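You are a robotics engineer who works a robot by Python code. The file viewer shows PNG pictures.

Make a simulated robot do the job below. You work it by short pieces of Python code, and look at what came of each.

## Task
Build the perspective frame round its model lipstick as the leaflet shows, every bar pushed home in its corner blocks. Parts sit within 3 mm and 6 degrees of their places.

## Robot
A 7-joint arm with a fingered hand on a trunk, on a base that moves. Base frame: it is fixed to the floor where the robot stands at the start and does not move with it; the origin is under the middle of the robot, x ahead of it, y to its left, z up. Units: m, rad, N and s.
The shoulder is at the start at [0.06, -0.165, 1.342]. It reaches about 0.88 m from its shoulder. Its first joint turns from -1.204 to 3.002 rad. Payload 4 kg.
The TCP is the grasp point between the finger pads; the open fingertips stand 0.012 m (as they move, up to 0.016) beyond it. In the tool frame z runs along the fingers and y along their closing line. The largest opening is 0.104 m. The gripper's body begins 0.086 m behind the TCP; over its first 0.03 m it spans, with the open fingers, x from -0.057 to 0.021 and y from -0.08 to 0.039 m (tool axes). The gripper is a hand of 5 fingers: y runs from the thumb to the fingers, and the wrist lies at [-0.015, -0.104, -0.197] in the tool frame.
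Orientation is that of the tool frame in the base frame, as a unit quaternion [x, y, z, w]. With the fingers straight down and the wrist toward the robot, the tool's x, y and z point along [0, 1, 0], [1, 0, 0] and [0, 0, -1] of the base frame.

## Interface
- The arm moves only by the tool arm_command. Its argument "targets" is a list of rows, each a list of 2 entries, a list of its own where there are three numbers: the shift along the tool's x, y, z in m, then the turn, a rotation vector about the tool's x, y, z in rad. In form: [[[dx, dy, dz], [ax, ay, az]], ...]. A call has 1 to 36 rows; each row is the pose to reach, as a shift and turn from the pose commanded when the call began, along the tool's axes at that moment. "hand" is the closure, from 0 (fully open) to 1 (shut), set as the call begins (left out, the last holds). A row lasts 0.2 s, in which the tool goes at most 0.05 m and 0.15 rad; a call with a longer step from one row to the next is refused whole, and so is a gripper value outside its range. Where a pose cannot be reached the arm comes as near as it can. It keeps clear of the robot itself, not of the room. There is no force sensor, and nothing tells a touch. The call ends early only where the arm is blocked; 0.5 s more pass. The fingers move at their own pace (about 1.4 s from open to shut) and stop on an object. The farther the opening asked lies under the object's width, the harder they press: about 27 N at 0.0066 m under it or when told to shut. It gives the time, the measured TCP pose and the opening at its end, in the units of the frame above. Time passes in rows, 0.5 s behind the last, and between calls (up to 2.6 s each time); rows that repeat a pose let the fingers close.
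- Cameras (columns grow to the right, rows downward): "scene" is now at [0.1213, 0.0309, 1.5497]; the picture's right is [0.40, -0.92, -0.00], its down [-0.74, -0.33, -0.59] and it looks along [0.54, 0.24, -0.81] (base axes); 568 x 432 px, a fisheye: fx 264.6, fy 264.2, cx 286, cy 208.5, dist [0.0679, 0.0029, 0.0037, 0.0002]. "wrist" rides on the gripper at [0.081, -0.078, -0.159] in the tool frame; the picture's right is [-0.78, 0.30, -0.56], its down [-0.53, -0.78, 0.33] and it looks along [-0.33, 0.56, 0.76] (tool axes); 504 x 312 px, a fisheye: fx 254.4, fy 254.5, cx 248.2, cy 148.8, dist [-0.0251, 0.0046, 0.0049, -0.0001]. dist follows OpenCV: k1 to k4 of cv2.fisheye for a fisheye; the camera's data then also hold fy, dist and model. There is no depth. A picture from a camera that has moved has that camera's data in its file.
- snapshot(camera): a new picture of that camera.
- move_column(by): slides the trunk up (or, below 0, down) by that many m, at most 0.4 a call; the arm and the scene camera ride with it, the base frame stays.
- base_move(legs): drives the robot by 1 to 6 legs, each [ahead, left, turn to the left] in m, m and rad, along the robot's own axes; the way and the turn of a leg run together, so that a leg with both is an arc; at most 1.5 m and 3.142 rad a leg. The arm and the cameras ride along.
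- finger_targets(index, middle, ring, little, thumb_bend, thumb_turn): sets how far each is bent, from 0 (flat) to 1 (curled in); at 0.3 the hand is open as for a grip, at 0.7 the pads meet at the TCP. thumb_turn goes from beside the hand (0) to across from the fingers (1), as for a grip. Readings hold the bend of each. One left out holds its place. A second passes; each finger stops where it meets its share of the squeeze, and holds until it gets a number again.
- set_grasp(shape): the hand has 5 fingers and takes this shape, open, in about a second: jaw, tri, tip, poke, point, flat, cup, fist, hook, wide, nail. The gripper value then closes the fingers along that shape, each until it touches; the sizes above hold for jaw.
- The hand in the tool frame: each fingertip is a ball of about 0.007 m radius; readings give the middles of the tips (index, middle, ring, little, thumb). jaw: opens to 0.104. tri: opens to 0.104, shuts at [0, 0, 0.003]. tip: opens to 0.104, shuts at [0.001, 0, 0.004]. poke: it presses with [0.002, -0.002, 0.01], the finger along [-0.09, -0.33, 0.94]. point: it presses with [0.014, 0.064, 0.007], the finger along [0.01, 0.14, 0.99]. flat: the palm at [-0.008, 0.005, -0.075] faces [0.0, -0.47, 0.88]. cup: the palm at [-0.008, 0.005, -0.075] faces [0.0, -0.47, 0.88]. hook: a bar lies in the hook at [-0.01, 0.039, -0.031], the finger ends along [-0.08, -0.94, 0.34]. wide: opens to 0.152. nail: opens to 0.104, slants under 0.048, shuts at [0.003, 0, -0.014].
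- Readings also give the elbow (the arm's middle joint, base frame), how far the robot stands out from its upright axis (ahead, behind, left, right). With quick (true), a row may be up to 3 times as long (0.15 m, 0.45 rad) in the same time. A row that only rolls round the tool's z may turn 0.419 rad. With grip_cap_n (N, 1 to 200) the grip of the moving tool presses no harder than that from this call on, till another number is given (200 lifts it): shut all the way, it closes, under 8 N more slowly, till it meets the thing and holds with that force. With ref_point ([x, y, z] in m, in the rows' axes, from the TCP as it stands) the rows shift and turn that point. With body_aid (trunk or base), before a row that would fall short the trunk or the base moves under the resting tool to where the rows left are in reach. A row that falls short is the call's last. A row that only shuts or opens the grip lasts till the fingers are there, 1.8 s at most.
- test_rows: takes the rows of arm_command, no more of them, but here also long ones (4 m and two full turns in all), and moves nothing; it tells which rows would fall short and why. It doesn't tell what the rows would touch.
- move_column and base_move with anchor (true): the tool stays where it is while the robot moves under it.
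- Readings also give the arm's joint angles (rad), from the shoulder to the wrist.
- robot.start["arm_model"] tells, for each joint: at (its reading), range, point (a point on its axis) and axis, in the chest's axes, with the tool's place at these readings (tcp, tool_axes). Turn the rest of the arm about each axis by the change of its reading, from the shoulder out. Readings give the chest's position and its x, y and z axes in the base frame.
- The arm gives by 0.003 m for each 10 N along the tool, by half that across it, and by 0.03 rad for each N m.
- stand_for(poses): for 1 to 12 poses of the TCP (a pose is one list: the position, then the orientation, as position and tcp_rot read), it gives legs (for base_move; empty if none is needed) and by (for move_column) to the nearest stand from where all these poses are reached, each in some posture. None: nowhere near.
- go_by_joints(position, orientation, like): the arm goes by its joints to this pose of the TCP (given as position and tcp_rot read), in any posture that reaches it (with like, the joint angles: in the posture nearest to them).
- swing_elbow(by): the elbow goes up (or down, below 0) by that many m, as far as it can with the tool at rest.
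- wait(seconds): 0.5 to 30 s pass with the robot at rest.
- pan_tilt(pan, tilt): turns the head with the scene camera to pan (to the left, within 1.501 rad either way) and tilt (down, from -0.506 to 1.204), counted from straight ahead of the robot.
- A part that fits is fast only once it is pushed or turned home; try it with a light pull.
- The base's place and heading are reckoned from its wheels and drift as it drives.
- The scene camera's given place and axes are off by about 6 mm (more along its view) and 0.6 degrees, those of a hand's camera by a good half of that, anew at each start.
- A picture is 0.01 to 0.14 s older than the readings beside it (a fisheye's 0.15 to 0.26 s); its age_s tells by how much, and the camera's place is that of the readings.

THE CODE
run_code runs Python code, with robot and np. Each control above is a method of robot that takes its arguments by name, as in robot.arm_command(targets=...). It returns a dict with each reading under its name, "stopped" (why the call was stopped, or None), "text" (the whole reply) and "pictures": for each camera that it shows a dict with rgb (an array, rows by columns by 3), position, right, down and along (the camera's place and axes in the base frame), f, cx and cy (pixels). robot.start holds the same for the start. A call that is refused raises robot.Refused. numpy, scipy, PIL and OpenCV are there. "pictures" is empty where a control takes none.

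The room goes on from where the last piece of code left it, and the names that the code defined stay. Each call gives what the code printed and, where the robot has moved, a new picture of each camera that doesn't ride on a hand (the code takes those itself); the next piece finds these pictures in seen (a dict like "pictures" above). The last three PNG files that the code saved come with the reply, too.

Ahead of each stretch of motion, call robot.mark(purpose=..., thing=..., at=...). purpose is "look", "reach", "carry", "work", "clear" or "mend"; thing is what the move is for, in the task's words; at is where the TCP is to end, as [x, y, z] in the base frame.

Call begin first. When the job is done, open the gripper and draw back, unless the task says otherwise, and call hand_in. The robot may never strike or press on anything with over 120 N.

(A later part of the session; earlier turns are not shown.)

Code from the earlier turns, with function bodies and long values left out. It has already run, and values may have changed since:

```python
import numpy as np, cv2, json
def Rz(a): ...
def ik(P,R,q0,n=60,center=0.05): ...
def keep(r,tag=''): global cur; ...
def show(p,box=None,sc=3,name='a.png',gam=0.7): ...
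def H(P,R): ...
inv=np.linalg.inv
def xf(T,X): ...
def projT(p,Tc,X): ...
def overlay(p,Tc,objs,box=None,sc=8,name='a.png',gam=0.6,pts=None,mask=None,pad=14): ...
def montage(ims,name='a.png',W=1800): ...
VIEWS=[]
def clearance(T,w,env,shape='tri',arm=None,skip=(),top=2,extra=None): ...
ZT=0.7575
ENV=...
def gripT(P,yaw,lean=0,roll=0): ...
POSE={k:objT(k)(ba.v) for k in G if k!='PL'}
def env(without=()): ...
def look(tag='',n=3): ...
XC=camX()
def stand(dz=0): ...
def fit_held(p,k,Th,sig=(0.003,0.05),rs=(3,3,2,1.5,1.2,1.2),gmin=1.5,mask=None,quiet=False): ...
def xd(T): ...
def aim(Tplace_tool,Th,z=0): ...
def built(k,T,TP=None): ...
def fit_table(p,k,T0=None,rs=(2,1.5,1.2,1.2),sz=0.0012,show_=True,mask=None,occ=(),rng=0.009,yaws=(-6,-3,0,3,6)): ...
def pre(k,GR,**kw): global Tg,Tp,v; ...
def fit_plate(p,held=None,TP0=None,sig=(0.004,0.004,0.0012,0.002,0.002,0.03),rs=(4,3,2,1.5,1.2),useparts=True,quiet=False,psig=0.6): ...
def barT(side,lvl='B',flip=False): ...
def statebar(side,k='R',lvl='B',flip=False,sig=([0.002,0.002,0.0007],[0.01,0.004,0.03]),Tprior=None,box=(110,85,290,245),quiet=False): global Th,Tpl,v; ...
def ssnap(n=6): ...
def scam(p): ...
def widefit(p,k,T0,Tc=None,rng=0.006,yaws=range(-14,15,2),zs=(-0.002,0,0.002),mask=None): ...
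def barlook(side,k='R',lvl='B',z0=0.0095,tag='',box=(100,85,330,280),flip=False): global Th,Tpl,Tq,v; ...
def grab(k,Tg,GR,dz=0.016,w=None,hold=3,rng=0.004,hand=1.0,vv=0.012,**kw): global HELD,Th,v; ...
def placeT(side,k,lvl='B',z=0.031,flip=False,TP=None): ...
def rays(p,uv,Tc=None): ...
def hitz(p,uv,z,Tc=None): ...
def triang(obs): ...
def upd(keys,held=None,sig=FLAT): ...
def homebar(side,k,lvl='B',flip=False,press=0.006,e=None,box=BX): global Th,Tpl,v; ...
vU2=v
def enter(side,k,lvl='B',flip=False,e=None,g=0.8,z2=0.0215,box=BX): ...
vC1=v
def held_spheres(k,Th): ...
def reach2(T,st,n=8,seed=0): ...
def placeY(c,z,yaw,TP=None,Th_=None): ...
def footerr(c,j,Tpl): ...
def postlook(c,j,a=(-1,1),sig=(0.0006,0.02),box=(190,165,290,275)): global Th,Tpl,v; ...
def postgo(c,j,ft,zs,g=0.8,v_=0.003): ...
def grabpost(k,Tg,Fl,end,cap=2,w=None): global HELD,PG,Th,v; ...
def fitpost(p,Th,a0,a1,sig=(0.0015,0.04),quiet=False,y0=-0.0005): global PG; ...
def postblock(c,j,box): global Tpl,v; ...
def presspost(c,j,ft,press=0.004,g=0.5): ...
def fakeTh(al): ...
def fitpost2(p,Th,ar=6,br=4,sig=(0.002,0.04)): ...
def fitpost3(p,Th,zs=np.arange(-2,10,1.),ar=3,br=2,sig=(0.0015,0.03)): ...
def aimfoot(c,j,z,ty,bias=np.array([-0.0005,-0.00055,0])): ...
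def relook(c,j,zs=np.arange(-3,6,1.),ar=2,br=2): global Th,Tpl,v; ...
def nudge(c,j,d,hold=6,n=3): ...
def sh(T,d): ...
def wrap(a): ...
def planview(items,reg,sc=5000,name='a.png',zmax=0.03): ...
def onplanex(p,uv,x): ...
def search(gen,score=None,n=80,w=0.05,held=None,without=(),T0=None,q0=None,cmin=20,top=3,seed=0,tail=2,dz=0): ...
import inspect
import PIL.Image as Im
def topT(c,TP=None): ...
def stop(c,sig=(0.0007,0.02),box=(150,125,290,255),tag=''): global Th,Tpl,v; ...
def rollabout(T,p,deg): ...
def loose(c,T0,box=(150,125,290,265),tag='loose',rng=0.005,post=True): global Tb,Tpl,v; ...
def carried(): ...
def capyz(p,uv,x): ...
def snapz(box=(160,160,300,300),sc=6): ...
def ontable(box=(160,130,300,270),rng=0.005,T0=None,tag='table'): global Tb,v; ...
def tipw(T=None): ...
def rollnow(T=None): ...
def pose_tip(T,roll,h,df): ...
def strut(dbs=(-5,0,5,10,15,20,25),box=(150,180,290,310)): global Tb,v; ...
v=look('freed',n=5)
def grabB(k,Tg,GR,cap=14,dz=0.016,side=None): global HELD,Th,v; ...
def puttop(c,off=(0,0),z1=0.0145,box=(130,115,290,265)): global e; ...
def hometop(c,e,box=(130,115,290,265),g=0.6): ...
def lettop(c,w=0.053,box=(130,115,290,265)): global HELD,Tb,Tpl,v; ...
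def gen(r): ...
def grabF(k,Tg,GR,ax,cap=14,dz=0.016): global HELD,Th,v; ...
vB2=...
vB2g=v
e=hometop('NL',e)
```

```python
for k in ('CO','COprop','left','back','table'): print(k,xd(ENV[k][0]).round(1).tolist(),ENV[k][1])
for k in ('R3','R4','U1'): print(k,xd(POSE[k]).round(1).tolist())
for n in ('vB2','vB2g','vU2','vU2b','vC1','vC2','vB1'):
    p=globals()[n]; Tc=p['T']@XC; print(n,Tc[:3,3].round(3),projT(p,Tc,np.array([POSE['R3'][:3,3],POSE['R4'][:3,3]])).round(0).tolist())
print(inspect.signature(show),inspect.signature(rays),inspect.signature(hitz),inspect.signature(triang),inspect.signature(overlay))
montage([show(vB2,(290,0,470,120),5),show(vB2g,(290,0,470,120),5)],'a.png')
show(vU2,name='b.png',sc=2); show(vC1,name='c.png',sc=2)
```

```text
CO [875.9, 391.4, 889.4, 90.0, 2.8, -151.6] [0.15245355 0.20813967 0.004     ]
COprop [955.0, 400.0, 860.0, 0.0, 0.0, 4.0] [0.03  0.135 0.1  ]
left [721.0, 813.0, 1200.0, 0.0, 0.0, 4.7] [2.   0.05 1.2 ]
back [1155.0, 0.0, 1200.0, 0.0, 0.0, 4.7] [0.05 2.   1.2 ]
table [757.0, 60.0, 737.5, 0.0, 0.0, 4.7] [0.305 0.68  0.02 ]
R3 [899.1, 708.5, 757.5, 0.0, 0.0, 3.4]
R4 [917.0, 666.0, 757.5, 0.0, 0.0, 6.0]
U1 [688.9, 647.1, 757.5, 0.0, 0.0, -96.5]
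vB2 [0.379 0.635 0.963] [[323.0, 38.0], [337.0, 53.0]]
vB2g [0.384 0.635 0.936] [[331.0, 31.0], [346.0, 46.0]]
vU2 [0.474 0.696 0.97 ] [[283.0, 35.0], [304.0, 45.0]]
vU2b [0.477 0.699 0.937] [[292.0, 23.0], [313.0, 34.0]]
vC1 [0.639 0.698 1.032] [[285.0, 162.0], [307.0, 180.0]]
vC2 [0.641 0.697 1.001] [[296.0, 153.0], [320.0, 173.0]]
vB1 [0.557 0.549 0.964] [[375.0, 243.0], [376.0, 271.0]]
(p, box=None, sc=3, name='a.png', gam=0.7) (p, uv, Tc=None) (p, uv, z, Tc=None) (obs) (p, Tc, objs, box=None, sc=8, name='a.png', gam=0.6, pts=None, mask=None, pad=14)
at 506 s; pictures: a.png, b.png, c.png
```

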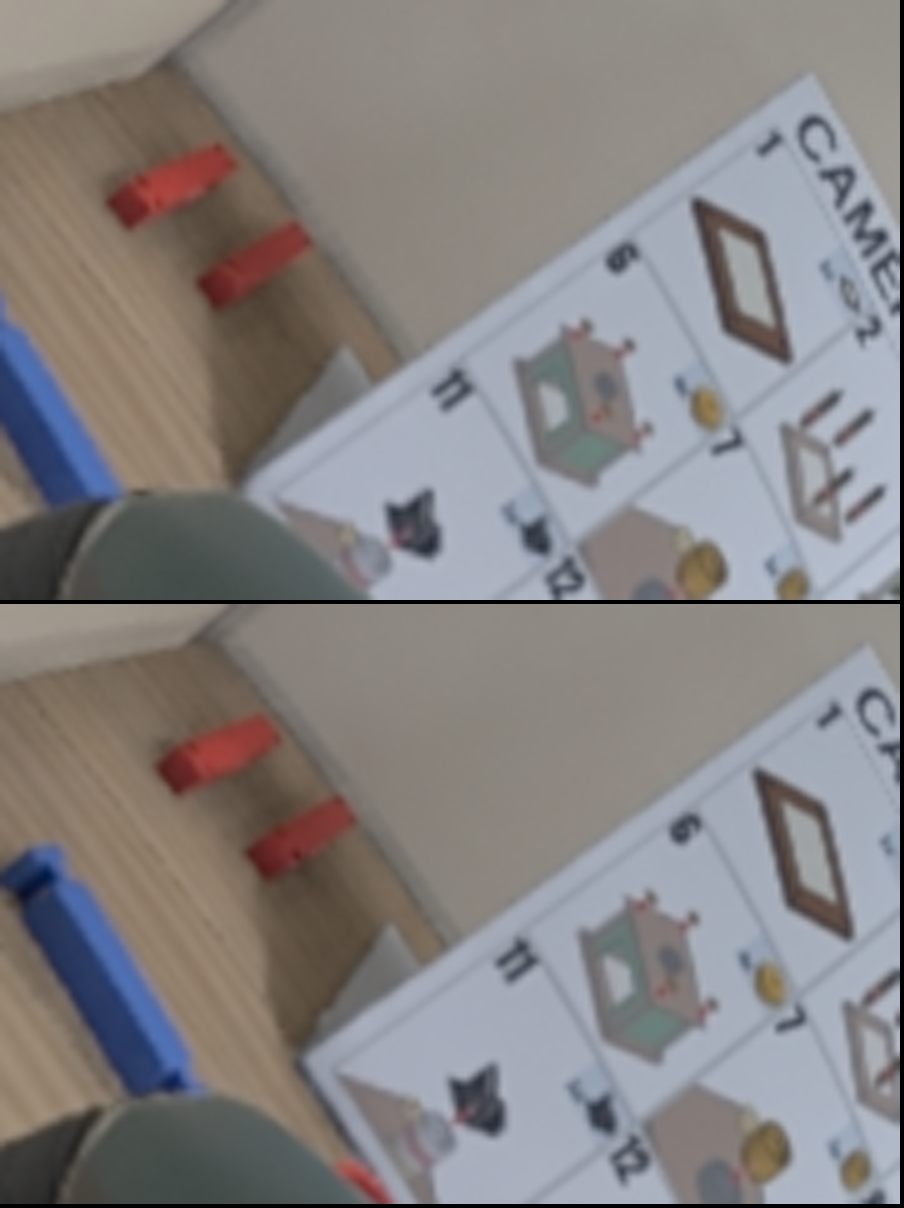

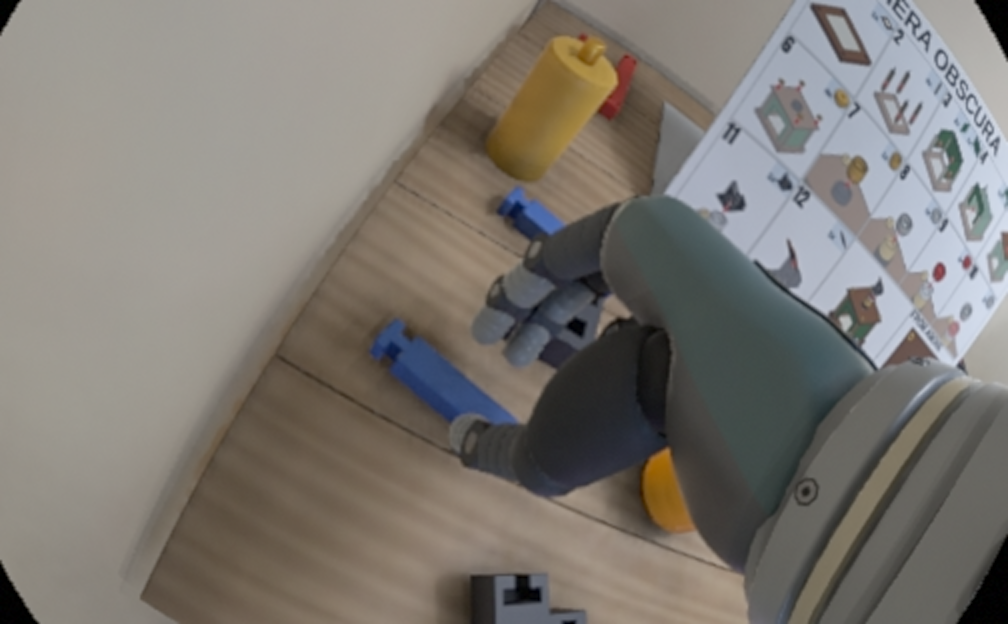

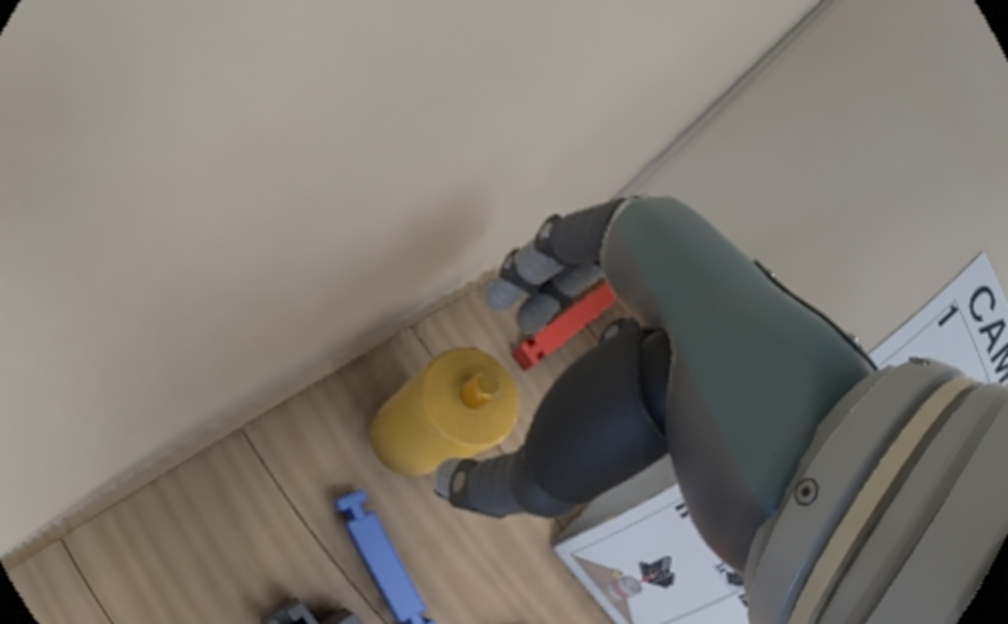

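```python
for k in ('R3','R4'):
    for n in ('vB2','vB2g','vC1','vU2'):
        p=globals()[n]
        try:
            T=p['T']@fit_table(p,k,show_=False,rng=0.02,sz=0.0005); print('   ',n,xd(T).round(1).tolist())
        except Exception as ex: print(n,ex)
def boxov(p,keys,sc=2,box=None,Tc=None):
    Tc=p['T']@XC if Tc is None else Tc; box=box or (0,0,p['rgb'].shape[1],p['rgb'].shape[0])
    im=cv2.resize((255*(p['rgb'][box[1]:box[3],box[0]:box[2]]/255.)**0.7).astype(np.uint8),None,fx=sc,fy=sc,interpolation=cv2.INTER_CUBIC)
    e=env(())
    for k in keys:
        T,h=e[k]
        if len(h)!=3: continue
        for ax in range(3):
            o=[i for i in range(3) if i!=ax]
            for s1 in(-1,1):
                for s2 in(-1,1):
                    X=np.zeros((400,3)); X[:,ax]=np.linspace(-1,1,400)*h[ax]; X[:,o[0]]=s1*h[o[0]]; X[:,o[1]]=s2*h[o[1]]
                    W=xf(T,X); W=W[xf(inv(Tc),W)[:,2]>0.02]
                    if len(W)==0: continue
                    for u in (projT(p,Tc,W)-box[:2]+0.5)*sc:
                        if 0<=u[0]<im.shape[1] and 0<=u[1]<im.shape[0]: im[int(u[1]),int(u[0])]=(0,255,0) if k!='left' else (255,0,255)
    return im
ks=('CO','COprop','left','back','table','R3a','R4a')
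Im.fromarray(boxov(vB2,ks,5,(270,0,504,160))).save('a.png'); Im.fromarray(boxov(vC1,ks,3,(150,0,504,312))).save('b.png')
```

```text
R3 moved [-4.1  0.3 -0.   0.   0.   0.7] sd [1.6  0.28 0.49] [(56, 56, 0.19)]
    vB2 [895.0, 708.8, 757.5, 0.0, 0.0, 4.1]
R3 moved [ 1.  -0.2  0.   0.  -0.   0.4] sd [1.82 0.32 0.49] [(55, 55, 0.32)]
    vB2g [900.1, 708.3, 757.5, 0.0, -0.0, 3.8]
R3 moved [ 0.6  0.9  0.   0.   0.  -0.1] sd [0.46 0.2  0.5 ] [(60, 60, 0.15)]
    vC1 [899.6, 709.4, 757.5, 0.0, 0.0, 3.3]
R3 moved [19.6 -7.8  0.   0.   0.  -6.2] sd [1.83 0.43 0.49] [(51, 76, 0.37)]
    vU2 [918.6, 700.7, 757.5, 0.0, 0.0, -2.8]
R4 moved [ 4.7 -2.8  0.  -0.   0.  -3.7] sd [2.09 0.25 0.49] [(49, 51, 0.13)]
    vB2 [921.7, 663.2, 757.5, -0.0, 0.0, 2.3]
R4 moved [10.8 -3.9  0.  -0.   0.  -4.1] sd [2.18 0.26 0.49] [(49, 50, 0.15)]
    vB2g [927.8, 662.1, 757.5, -0.0, 0.0, 1.9]
vC1 'NoneType' object is not subscriptable
R4 moved [12.  -4.5 -0.  -0.   0.  -3.2] sd [1.29 0.23 0.49] [(66, 73, 0.31)]
    vU2 [929.0, 661.5, 757.4, -0.0, 0.0, 2.8]
at 506 s; pictures: a.png, b.png
```

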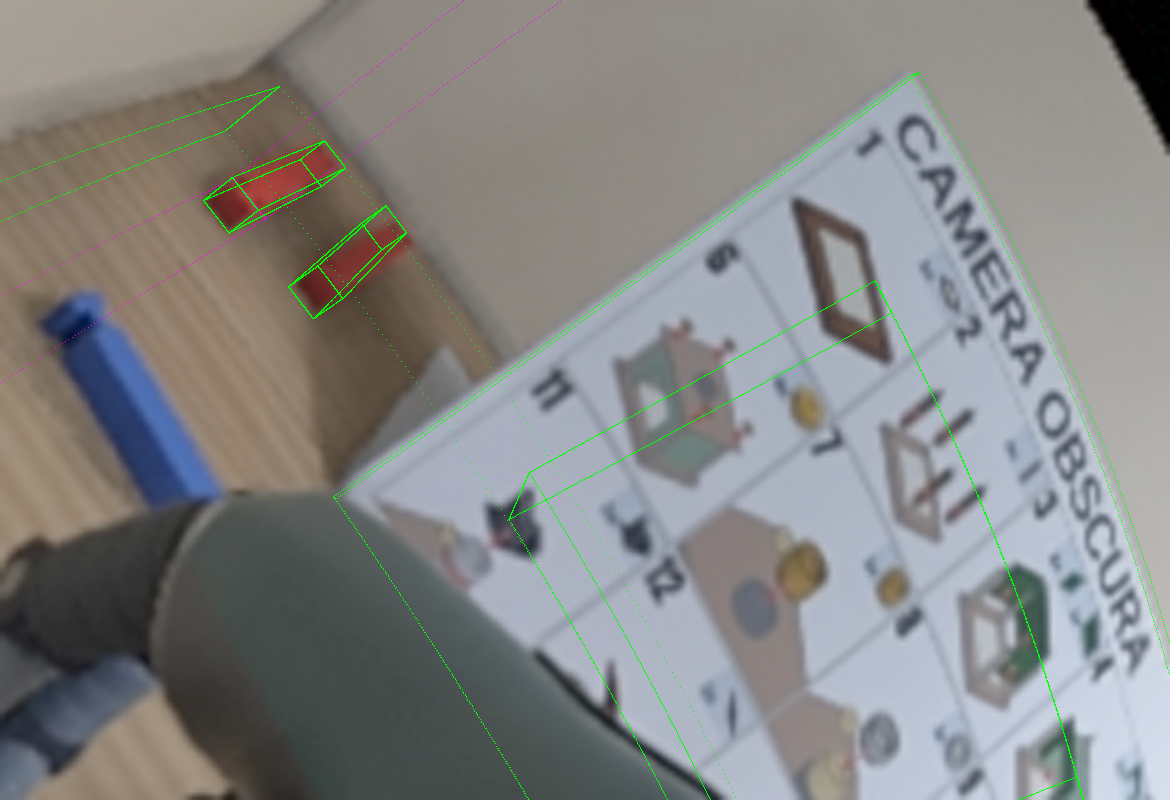

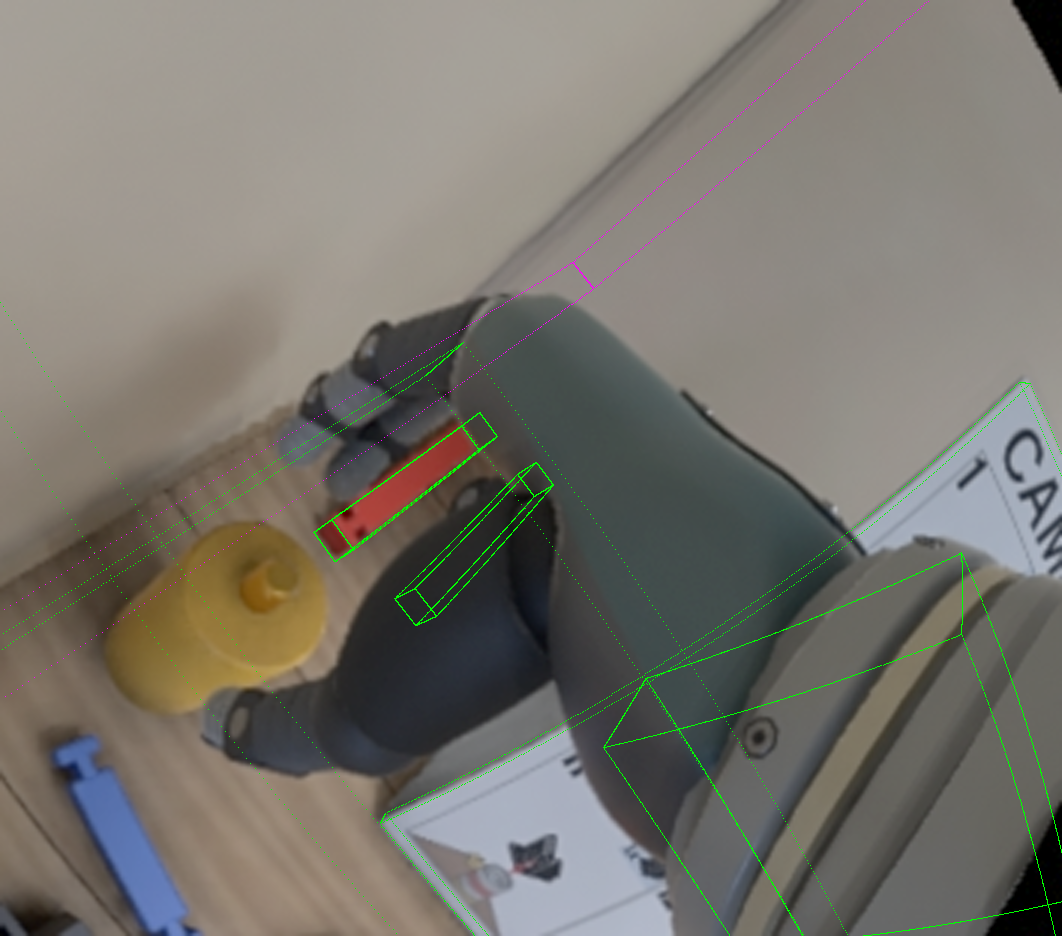

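```python
def hz(p,uv,z=ZT): return hitz(p,np.array([uv],float),z,p['T']@XC)[0]
print('table corner',hz(vB2,(322.4,12.4)).round(3),hz(vB2g,(329.5,7.6)).round(3),hz(vU2,(272.5,2.5)).round(3))
print('prop corner',hz(vB2,(359,69.4)).round(3),hz(vB2g,(368,64.6)).round(3),hz(vU2,(332.5,51)).round(3), 'prop front',hz(vB2,(338,96)).round(3))
print('table left edge',hz(vB2,(270,27.5)).round(3),hz(vB2,(181,63)).round(3),hz(vB2,(82,114)).round(3),hz(vU2,(139,178)).round(3),hz(vC1,(122,214)).round(3),hz(vC1,(206,163)).round(3))
L=[]
for p,uvs in ((vB2,[(326,12),(340,1)]),(vC1,[(410,1),(360,50),(318,92)]),(vB2g,[(333,6),(340,1)])):
    Tc=p['T']@XC
    for uv in uvs:
        X=hitz(p,np.array([uv],float),ZT-0.0,Tc)[0]; D=rays(p,np.array([uv],float),Tc); D=D[1] if isinstance(D,tuple) else D; D=np.ravel(D)[-3:]
        a=np.degrees(np.arctan2(D[1],D[0])); L.append((Tc[:2,3],a)); print(Tc[:2,3].round(3),a.round(2))
s=scam() if False else None
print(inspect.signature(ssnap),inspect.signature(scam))
sv=ssnap(); show(sv,(90,0,230,230),5,'a.png')
montage([show(vC1,(300,0,430,110),6,None),show(vB2,(300,0,370,60),10,None)],'b.png')
```

```text
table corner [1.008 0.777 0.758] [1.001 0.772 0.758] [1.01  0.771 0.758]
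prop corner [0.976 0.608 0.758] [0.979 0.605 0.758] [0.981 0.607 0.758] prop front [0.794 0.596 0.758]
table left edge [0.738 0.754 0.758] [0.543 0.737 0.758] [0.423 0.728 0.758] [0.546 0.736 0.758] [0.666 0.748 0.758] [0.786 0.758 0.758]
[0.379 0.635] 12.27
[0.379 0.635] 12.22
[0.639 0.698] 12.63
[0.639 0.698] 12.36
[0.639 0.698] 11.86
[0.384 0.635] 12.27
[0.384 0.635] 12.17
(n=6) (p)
at 506 s; pictures: a.png, b.png
```

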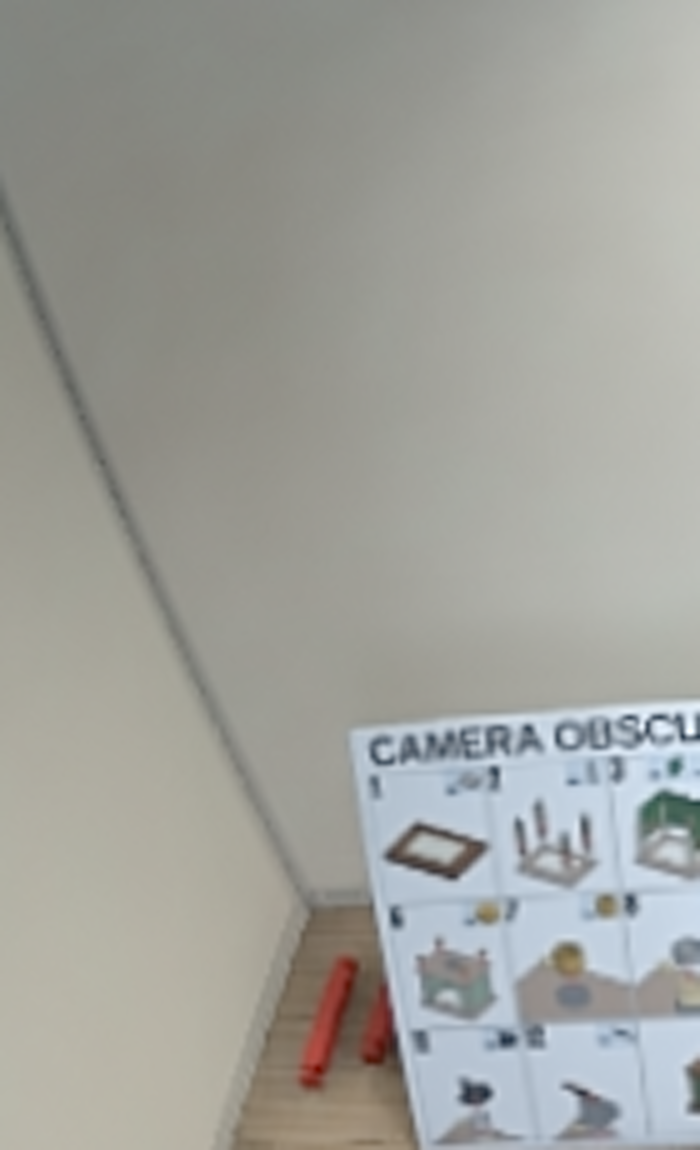

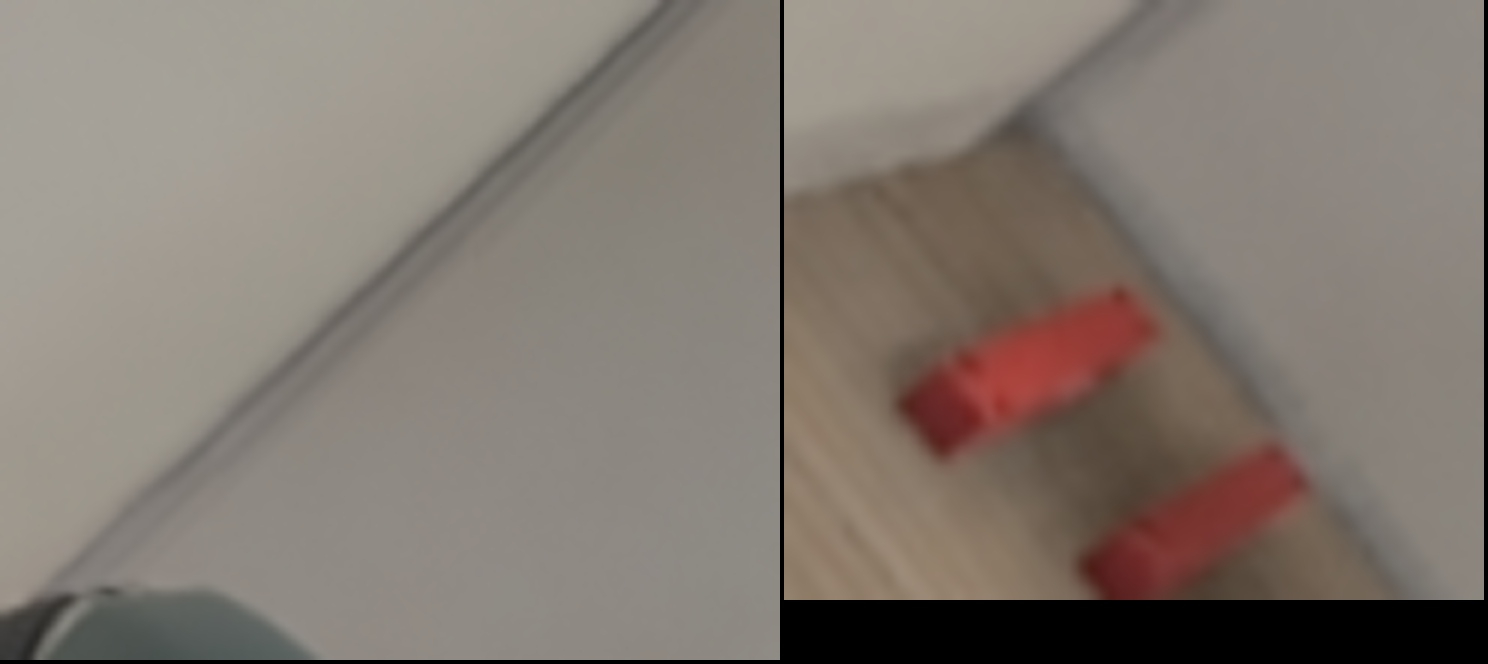

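```python
POSE['R3']=H([0.899,0.709,0.7575],Rz(3.6)); POSE['R4']=H([0.927,0.662,0.7575],Rz(2.4))
p=VIEWS[146]; print(p['tag'])
Tbase=H([0.1833,0.1652,0],Rz(np.degrees(0.788)))
pts=np.array([(140,95),(200,97),(245,103),(268,130),(272,190),(262,230),(170,300),(110,303),(65,290),(48,250),(52,200)])/2
for z in (0.15,0.22,0.3):
    W=hitz(p,pts,z,p['T']@XC); print(z,xf(inv(Tbase),W)[:,:2].round(2).tolist())
Tc=scam(sv)
for uv in ((150,178),(120,110),(91,40)):
    D=rays(sv,np.array([uv],float),Tc); D=D[1] if isinstance(D,tuple) else D; D=np.ravel(D)[-3:]; a=np.arctan2(D[1],D[0])
    s=np.linalg.solve(np.array([[np.cos(a),-np.cos(np.radians(12.4))],[np.sin(a),-np.sin(np.radians(12.4))]]),np.array([0.379,0.635])-Tc[:2,3]); print('corner',(Tc[:2,3]+s[0]*np.array([np.cos(a),np.sin(a)])).round(3))
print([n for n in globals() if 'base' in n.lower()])
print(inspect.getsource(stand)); 
show(p,(0,0,200,200),4,'a.png'); Im.fromarray(robot.start['pictures']['scene']['rgb']).resize((1136,864),Im.LANCZOS).save('b.png')
```

```text
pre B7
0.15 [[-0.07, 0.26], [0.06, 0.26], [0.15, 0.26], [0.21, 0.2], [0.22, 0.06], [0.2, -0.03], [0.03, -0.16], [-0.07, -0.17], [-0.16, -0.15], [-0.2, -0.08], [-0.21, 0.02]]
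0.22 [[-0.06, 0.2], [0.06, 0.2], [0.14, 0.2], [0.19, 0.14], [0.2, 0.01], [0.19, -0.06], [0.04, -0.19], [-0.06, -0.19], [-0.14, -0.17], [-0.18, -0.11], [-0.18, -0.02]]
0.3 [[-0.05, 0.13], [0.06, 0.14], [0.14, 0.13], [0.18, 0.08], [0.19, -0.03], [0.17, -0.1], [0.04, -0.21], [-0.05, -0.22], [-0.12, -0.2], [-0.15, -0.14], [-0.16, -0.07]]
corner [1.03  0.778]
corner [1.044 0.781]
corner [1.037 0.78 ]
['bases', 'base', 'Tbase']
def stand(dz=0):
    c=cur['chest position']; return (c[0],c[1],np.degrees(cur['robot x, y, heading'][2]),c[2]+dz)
at 506 s; pictures: a.png, b.png
```

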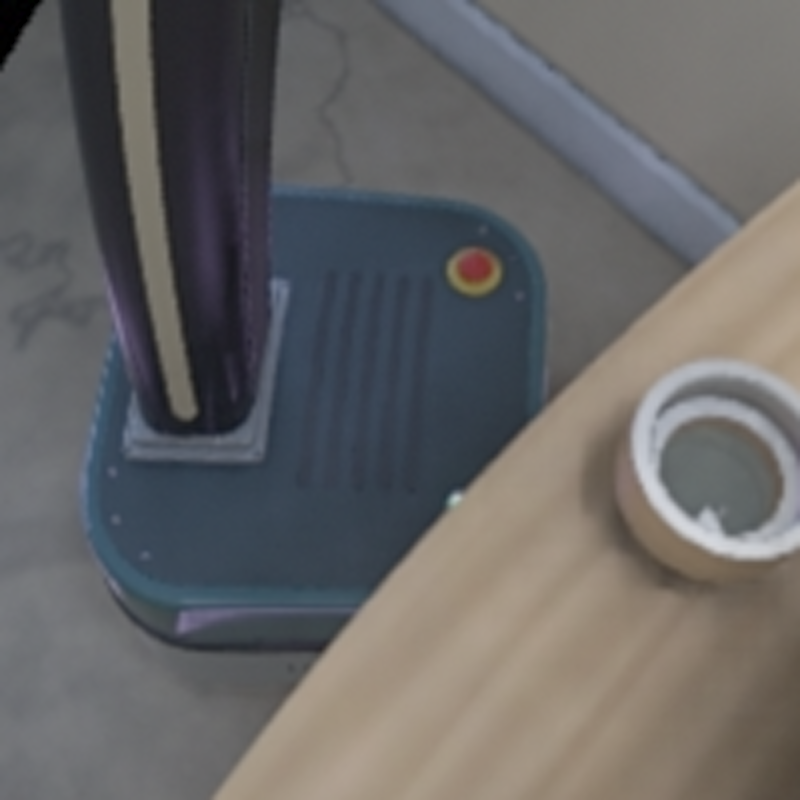

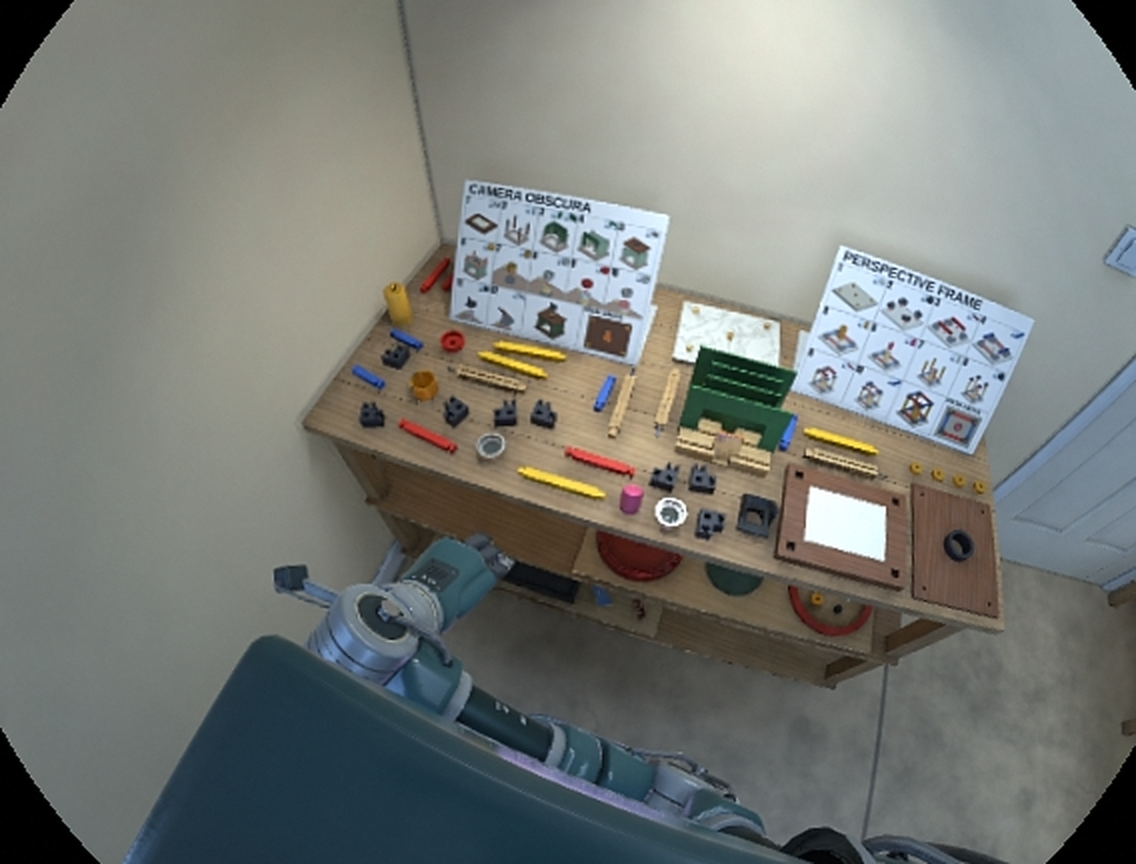

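```python
ENV['left']=(H([0.721,0.805,1.2],Rz(4.7)),ENV['left'][1])
Tco,hco=ENV['CO']; print(xf(Tco,np.array([[a,b,0] for a in(-1,1) for b in(-1,1)])*hco).round(3))
for i,(x0,zt) in enumerate(((0.82,0.80),(0.85,0.85),(0.88,0.90),(0.91,0.95),(0.935,0.995))):
    ENV['COp%d'%i]=(H([(x0+0.98)/2+0.0165,0.398,(zt+ZT)/2],Rz(4.5)),np.array([(0.98-x0)/2,0.208,(zt-ZT)/2]))
ENV.pop('COprop',None)
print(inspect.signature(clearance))
def barG(off,yaw,lean,roll): return gripT([off,0,0.0135+abs(np.sin(np.radians(roll+2.6)))*0.006],yaw,lean,roll)
for k,wo in (('R3',('R3',)),('R4',('R3','R4'))):
    e=env(wo); print(k)
    for off in (0,-0.015,-0.03,-0.045):
        for lean in (0,10,20,35):
            print('%4d %3d '%(off*1e3,lean),' | '.join('%3d %-12s'%(lambda c:(c[0],c[1][:5]+'/'+c[2][:6]))(clearance(POSE[k]@barG(off,90,lean,roll),0.026,e,'tri',skip=('table',),top=1)[0]) for roll in (-2.6,5,10,15,22)))
```

```text
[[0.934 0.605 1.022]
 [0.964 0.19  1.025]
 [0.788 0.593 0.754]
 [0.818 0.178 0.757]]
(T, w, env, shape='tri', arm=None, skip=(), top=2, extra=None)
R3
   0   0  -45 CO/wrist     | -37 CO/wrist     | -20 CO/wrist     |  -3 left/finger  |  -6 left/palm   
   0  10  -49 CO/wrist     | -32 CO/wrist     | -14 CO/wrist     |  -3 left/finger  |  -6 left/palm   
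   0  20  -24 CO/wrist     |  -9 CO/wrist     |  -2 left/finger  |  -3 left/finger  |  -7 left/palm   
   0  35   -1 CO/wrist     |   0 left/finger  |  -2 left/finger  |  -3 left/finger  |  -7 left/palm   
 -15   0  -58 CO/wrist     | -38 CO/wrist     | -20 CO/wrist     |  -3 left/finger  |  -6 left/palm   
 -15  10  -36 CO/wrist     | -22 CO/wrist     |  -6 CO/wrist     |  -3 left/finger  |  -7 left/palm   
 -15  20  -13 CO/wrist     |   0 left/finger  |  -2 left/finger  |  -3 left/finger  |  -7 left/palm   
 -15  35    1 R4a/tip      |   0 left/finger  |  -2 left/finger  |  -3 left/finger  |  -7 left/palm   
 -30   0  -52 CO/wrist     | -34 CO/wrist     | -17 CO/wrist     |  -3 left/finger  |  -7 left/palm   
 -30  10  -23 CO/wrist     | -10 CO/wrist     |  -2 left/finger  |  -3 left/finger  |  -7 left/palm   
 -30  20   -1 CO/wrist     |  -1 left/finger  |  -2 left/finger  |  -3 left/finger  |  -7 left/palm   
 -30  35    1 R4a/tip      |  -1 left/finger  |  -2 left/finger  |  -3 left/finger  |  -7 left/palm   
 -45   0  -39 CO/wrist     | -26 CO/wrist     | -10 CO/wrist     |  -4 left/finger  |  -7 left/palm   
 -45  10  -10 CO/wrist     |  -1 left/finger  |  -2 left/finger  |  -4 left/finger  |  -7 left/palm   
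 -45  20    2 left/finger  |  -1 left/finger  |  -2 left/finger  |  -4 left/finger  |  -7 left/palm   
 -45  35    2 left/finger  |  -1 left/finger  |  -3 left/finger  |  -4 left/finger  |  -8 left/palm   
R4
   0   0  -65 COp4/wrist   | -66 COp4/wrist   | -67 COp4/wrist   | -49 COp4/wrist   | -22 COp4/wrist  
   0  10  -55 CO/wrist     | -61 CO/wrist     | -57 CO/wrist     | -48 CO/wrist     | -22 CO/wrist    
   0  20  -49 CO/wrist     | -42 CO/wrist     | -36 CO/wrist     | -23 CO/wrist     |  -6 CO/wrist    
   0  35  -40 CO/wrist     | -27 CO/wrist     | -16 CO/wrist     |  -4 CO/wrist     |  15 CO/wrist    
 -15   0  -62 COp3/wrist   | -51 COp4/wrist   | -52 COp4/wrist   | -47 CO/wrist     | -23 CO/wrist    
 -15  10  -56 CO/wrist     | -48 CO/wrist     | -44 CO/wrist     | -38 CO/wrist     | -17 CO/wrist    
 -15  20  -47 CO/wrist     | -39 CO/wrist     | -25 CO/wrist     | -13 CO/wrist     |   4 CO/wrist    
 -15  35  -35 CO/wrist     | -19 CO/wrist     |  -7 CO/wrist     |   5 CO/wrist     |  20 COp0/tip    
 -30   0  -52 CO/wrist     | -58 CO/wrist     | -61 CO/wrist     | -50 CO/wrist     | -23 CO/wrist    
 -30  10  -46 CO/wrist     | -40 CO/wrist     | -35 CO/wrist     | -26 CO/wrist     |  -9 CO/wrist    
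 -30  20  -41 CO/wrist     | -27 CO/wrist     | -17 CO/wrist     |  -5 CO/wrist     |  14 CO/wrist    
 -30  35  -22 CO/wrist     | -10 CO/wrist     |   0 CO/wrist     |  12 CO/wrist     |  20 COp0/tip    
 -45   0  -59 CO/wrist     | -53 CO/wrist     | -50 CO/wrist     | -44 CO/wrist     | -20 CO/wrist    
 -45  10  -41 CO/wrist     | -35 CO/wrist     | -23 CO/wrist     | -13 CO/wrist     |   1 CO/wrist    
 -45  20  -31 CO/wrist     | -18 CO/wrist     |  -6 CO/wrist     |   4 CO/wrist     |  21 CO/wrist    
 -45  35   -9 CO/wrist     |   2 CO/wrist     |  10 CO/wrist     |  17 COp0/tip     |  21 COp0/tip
at 506 s; pictures: none, as the robot has not moved
```

```python
import inspect
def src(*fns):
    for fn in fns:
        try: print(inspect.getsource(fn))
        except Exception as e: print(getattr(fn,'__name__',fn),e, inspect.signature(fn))
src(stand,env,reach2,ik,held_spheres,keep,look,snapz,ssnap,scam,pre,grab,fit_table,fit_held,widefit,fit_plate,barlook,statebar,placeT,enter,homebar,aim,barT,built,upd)
```

```text
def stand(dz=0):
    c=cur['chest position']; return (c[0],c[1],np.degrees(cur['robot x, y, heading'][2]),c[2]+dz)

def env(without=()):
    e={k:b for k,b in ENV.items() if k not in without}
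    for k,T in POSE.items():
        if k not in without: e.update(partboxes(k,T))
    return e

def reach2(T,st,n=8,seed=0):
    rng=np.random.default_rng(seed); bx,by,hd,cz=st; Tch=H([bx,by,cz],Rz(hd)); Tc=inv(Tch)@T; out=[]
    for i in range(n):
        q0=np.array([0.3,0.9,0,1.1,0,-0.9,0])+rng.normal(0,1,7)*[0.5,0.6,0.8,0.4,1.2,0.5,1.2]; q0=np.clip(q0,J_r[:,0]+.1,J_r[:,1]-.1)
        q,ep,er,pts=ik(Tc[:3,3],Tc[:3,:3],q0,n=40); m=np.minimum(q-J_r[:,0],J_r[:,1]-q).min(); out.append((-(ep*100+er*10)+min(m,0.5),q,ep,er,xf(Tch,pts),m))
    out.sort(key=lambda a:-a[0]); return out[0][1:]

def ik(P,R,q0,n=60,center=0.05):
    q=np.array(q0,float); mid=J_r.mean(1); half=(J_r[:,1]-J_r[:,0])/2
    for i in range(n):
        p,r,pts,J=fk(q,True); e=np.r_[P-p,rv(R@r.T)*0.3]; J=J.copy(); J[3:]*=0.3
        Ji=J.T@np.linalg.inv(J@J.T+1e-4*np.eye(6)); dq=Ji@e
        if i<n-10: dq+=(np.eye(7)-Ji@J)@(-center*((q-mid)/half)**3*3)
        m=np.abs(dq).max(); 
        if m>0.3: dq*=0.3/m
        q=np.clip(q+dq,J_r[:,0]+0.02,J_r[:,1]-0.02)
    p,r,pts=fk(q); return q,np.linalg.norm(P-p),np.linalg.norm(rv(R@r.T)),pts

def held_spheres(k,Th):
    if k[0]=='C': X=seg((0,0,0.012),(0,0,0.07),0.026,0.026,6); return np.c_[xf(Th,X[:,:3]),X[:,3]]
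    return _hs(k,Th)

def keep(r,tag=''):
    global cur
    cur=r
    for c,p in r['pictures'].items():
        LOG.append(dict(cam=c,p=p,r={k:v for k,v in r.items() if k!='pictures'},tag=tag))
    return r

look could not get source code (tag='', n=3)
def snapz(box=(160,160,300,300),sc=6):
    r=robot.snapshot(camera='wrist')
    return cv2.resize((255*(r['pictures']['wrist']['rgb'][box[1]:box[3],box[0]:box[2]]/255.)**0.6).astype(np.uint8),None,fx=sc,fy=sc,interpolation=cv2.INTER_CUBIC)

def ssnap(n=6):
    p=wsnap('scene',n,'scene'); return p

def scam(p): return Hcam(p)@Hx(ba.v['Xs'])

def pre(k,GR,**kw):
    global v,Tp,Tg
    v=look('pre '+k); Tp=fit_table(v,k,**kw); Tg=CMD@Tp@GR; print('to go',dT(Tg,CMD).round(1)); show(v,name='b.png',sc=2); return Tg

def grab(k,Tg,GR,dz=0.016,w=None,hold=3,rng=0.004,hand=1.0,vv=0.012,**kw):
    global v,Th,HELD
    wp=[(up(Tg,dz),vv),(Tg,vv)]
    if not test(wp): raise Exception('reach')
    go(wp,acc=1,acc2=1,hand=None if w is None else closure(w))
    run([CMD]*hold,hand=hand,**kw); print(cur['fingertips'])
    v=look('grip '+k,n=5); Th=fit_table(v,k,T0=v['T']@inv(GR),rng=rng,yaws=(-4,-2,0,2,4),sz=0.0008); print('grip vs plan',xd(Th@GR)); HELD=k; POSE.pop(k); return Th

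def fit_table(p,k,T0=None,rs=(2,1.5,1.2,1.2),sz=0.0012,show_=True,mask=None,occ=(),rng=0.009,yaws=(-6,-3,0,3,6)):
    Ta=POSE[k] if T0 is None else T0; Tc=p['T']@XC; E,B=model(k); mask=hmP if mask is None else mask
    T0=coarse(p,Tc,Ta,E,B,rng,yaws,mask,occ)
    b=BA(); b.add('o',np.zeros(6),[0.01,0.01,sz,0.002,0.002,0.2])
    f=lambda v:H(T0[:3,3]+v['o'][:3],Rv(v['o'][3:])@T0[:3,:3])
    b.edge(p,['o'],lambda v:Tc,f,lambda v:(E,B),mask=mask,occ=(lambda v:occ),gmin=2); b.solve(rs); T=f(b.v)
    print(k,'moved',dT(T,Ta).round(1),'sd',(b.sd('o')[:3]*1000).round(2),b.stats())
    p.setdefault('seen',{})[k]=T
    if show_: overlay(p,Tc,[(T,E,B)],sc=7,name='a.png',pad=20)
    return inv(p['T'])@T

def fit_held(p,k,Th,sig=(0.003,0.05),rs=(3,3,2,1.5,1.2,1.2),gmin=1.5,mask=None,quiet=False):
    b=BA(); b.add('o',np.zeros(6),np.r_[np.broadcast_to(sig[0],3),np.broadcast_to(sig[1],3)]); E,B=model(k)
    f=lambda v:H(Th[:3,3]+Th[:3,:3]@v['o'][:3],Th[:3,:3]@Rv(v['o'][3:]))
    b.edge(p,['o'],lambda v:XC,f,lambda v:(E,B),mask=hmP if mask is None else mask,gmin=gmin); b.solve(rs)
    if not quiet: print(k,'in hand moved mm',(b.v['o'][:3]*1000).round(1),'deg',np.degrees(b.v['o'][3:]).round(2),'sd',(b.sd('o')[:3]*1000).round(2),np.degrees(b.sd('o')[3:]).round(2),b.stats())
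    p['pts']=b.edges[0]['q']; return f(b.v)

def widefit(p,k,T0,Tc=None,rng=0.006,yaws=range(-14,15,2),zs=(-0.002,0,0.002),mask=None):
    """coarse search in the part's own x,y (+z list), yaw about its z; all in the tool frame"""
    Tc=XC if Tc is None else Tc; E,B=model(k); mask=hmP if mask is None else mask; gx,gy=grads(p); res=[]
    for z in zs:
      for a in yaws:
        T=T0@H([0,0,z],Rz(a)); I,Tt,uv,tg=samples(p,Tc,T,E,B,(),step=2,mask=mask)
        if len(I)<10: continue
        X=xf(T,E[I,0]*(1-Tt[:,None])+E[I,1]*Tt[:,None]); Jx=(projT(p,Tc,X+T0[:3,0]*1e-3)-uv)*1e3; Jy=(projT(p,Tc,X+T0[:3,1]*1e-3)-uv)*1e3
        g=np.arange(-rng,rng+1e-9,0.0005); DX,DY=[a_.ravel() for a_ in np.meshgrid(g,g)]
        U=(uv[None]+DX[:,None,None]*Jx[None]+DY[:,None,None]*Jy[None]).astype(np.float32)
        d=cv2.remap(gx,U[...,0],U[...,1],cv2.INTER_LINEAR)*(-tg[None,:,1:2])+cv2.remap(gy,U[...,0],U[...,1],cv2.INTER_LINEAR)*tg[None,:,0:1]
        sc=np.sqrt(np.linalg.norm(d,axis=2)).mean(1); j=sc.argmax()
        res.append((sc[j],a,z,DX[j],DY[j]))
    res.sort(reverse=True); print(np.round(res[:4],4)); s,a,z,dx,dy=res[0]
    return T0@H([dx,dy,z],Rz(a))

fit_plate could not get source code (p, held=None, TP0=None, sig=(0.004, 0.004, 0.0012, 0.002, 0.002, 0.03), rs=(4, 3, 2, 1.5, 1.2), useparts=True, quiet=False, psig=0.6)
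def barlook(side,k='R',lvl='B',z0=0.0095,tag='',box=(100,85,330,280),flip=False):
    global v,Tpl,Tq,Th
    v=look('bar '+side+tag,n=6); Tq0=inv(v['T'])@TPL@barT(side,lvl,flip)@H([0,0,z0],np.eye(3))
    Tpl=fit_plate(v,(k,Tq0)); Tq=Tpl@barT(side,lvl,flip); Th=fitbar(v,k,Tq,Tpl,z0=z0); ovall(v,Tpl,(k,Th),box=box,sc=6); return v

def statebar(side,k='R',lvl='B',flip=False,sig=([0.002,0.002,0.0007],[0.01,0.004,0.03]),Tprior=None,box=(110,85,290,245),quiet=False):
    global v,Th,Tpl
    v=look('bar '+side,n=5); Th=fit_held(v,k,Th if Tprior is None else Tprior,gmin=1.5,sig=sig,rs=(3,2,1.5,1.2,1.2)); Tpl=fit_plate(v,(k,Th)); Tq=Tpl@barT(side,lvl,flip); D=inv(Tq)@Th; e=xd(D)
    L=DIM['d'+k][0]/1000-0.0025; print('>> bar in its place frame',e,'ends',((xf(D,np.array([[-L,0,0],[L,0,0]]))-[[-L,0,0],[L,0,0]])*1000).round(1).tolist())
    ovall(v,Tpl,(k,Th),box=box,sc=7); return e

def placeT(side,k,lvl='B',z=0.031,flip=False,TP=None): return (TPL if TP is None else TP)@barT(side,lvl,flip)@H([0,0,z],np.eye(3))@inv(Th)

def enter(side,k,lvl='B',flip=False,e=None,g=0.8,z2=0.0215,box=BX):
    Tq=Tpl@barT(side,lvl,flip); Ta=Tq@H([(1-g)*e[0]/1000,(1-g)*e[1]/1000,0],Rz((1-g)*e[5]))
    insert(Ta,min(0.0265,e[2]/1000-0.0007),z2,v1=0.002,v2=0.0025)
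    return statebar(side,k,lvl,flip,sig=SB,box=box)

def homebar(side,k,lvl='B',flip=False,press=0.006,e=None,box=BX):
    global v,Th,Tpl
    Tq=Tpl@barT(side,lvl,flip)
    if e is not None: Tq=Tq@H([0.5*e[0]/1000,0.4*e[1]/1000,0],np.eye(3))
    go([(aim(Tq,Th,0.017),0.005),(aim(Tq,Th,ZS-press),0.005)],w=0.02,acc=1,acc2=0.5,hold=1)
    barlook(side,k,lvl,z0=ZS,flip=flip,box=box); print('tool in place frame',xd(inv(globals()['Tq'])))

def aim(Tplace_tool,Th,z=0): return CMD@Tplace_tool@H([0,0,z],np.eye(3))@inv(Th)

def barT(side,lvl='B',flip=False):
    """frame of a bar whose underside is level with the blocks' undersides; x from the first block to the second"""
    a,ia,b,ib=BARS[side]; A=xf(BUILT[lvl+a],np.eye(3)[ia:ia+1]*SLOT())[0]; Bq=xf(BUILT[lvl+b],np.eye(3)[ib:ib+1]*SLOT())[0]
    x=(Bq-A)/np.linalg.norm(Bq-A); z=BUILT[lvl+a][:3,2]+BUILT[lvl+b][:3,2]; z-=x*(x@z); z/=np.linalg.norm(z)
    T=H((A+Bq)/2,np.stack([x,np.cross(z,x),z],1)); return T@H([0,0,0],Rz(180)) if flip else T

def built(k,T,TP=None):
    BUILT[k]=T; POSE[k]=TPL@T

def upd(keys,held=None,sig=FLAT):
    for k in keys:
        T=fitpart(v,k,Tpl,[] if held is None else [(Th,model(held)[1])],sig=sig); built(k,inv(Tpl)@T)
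at 506 s; pictures: none, as the robot has not moved
```

```python
np.set_printoptions(precision=4,suppress=True,linewidth=200)
for k,v in ENV.items():
    print(k, v[0][:3,3].round(3), round(float(np.degrees(np.arctan2(v[0][1,0],v[0][0,0]))),1), v[1:] if len(v)>1 else None)
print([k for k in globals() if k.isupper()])
```

```text
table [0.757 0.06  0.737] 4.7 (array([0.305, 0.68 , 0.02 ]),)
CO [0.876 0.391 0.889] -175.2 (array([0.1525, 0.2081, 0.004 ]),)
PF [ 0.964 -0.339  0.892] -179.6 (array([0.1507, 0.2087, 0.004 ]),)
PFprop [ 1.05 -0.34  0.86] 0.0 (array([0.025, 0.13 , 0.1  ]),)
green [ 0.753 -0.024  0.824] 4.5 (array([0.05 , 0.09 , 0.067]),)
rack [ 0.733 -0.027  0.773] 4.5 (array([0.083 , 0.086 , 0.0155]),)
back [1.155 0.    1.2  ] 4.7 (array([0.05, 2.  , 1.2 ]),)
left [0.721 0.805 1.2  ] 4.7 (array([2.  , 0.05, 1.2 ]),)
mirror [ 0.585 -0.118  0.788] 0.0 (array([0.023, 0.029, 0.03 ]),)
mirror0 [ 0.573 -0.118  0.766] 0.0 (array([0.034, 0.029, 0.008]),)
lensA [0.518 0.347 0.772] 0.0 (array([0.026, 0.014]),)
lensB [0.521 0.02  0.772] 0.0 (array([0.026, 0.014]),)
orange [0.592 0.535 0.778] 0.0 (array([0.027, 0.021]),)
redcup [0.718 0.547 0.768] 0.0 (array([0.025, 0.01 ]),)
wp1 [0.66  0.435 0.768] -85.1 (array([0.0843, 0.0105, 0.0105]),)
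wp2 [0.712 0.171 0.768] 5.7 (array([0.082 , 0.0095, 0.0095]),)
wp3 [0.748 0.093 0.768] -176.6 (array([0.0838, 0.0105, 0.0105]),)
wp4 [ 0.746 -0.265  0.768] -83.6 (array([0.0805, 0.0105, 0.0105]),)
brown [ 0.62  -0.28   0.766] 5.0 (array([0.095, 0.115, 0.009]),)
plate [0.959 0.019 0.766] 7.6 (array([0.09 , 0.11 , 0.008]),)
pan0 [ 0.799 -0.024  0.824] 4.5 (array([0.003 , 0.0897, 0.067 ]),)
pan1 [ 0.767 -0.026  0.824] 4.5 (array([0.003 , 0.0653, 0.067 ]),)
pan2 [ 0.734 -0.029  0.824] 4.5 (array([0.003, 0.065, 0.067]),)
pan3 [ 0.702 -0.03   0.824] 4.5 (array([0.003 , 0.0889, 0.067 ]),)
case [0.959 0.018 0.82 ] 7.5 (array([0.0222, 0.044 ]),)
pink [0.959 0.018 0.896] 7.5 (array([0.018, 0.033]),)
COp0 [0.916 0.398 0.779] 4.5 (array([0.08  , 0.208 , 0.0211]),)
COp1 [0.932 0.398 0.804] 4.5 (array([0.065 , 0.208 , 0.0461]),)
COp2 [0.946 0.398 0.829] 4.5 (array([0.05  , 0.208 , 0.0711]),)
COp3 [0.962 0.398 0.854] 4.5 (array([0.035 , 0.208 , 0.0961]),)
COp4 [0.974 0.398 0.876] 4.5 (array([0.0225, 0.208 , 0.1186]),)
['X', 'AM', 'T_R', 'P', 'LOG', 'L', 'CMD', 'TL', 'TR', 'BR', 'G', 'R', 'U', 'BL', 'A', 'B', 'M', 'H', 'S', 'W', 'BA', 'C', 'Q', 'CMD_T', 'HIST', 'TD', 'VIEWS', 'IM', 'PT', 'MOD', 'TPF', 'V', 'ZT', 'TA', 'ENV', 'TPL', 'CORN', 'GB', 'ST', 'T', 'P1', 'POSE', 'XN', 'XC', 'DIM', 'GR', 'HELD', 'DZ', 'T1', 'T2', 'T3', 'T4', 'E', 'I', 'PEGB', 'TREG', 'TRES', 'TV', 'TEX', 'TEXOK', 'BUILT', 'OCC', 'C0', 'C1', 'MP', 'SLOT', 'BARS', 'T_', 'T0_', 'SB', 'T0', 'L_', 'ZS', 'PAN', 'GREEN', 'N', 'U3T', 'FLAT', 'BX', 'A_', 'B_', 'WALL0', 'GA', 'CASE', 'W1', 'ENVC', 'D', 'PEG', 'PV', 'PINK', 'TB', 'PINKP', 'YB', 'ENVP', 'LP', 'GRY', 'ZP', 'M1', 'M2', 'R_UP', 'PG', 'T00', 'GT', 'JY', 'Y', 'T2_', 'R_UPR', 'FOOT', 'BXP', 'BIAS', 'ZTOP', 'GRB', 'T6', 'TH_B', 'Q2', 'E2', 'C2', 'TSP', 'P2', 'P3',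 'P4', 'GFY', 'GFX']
at 506 s; pictures: none, as the robot has not moved
```

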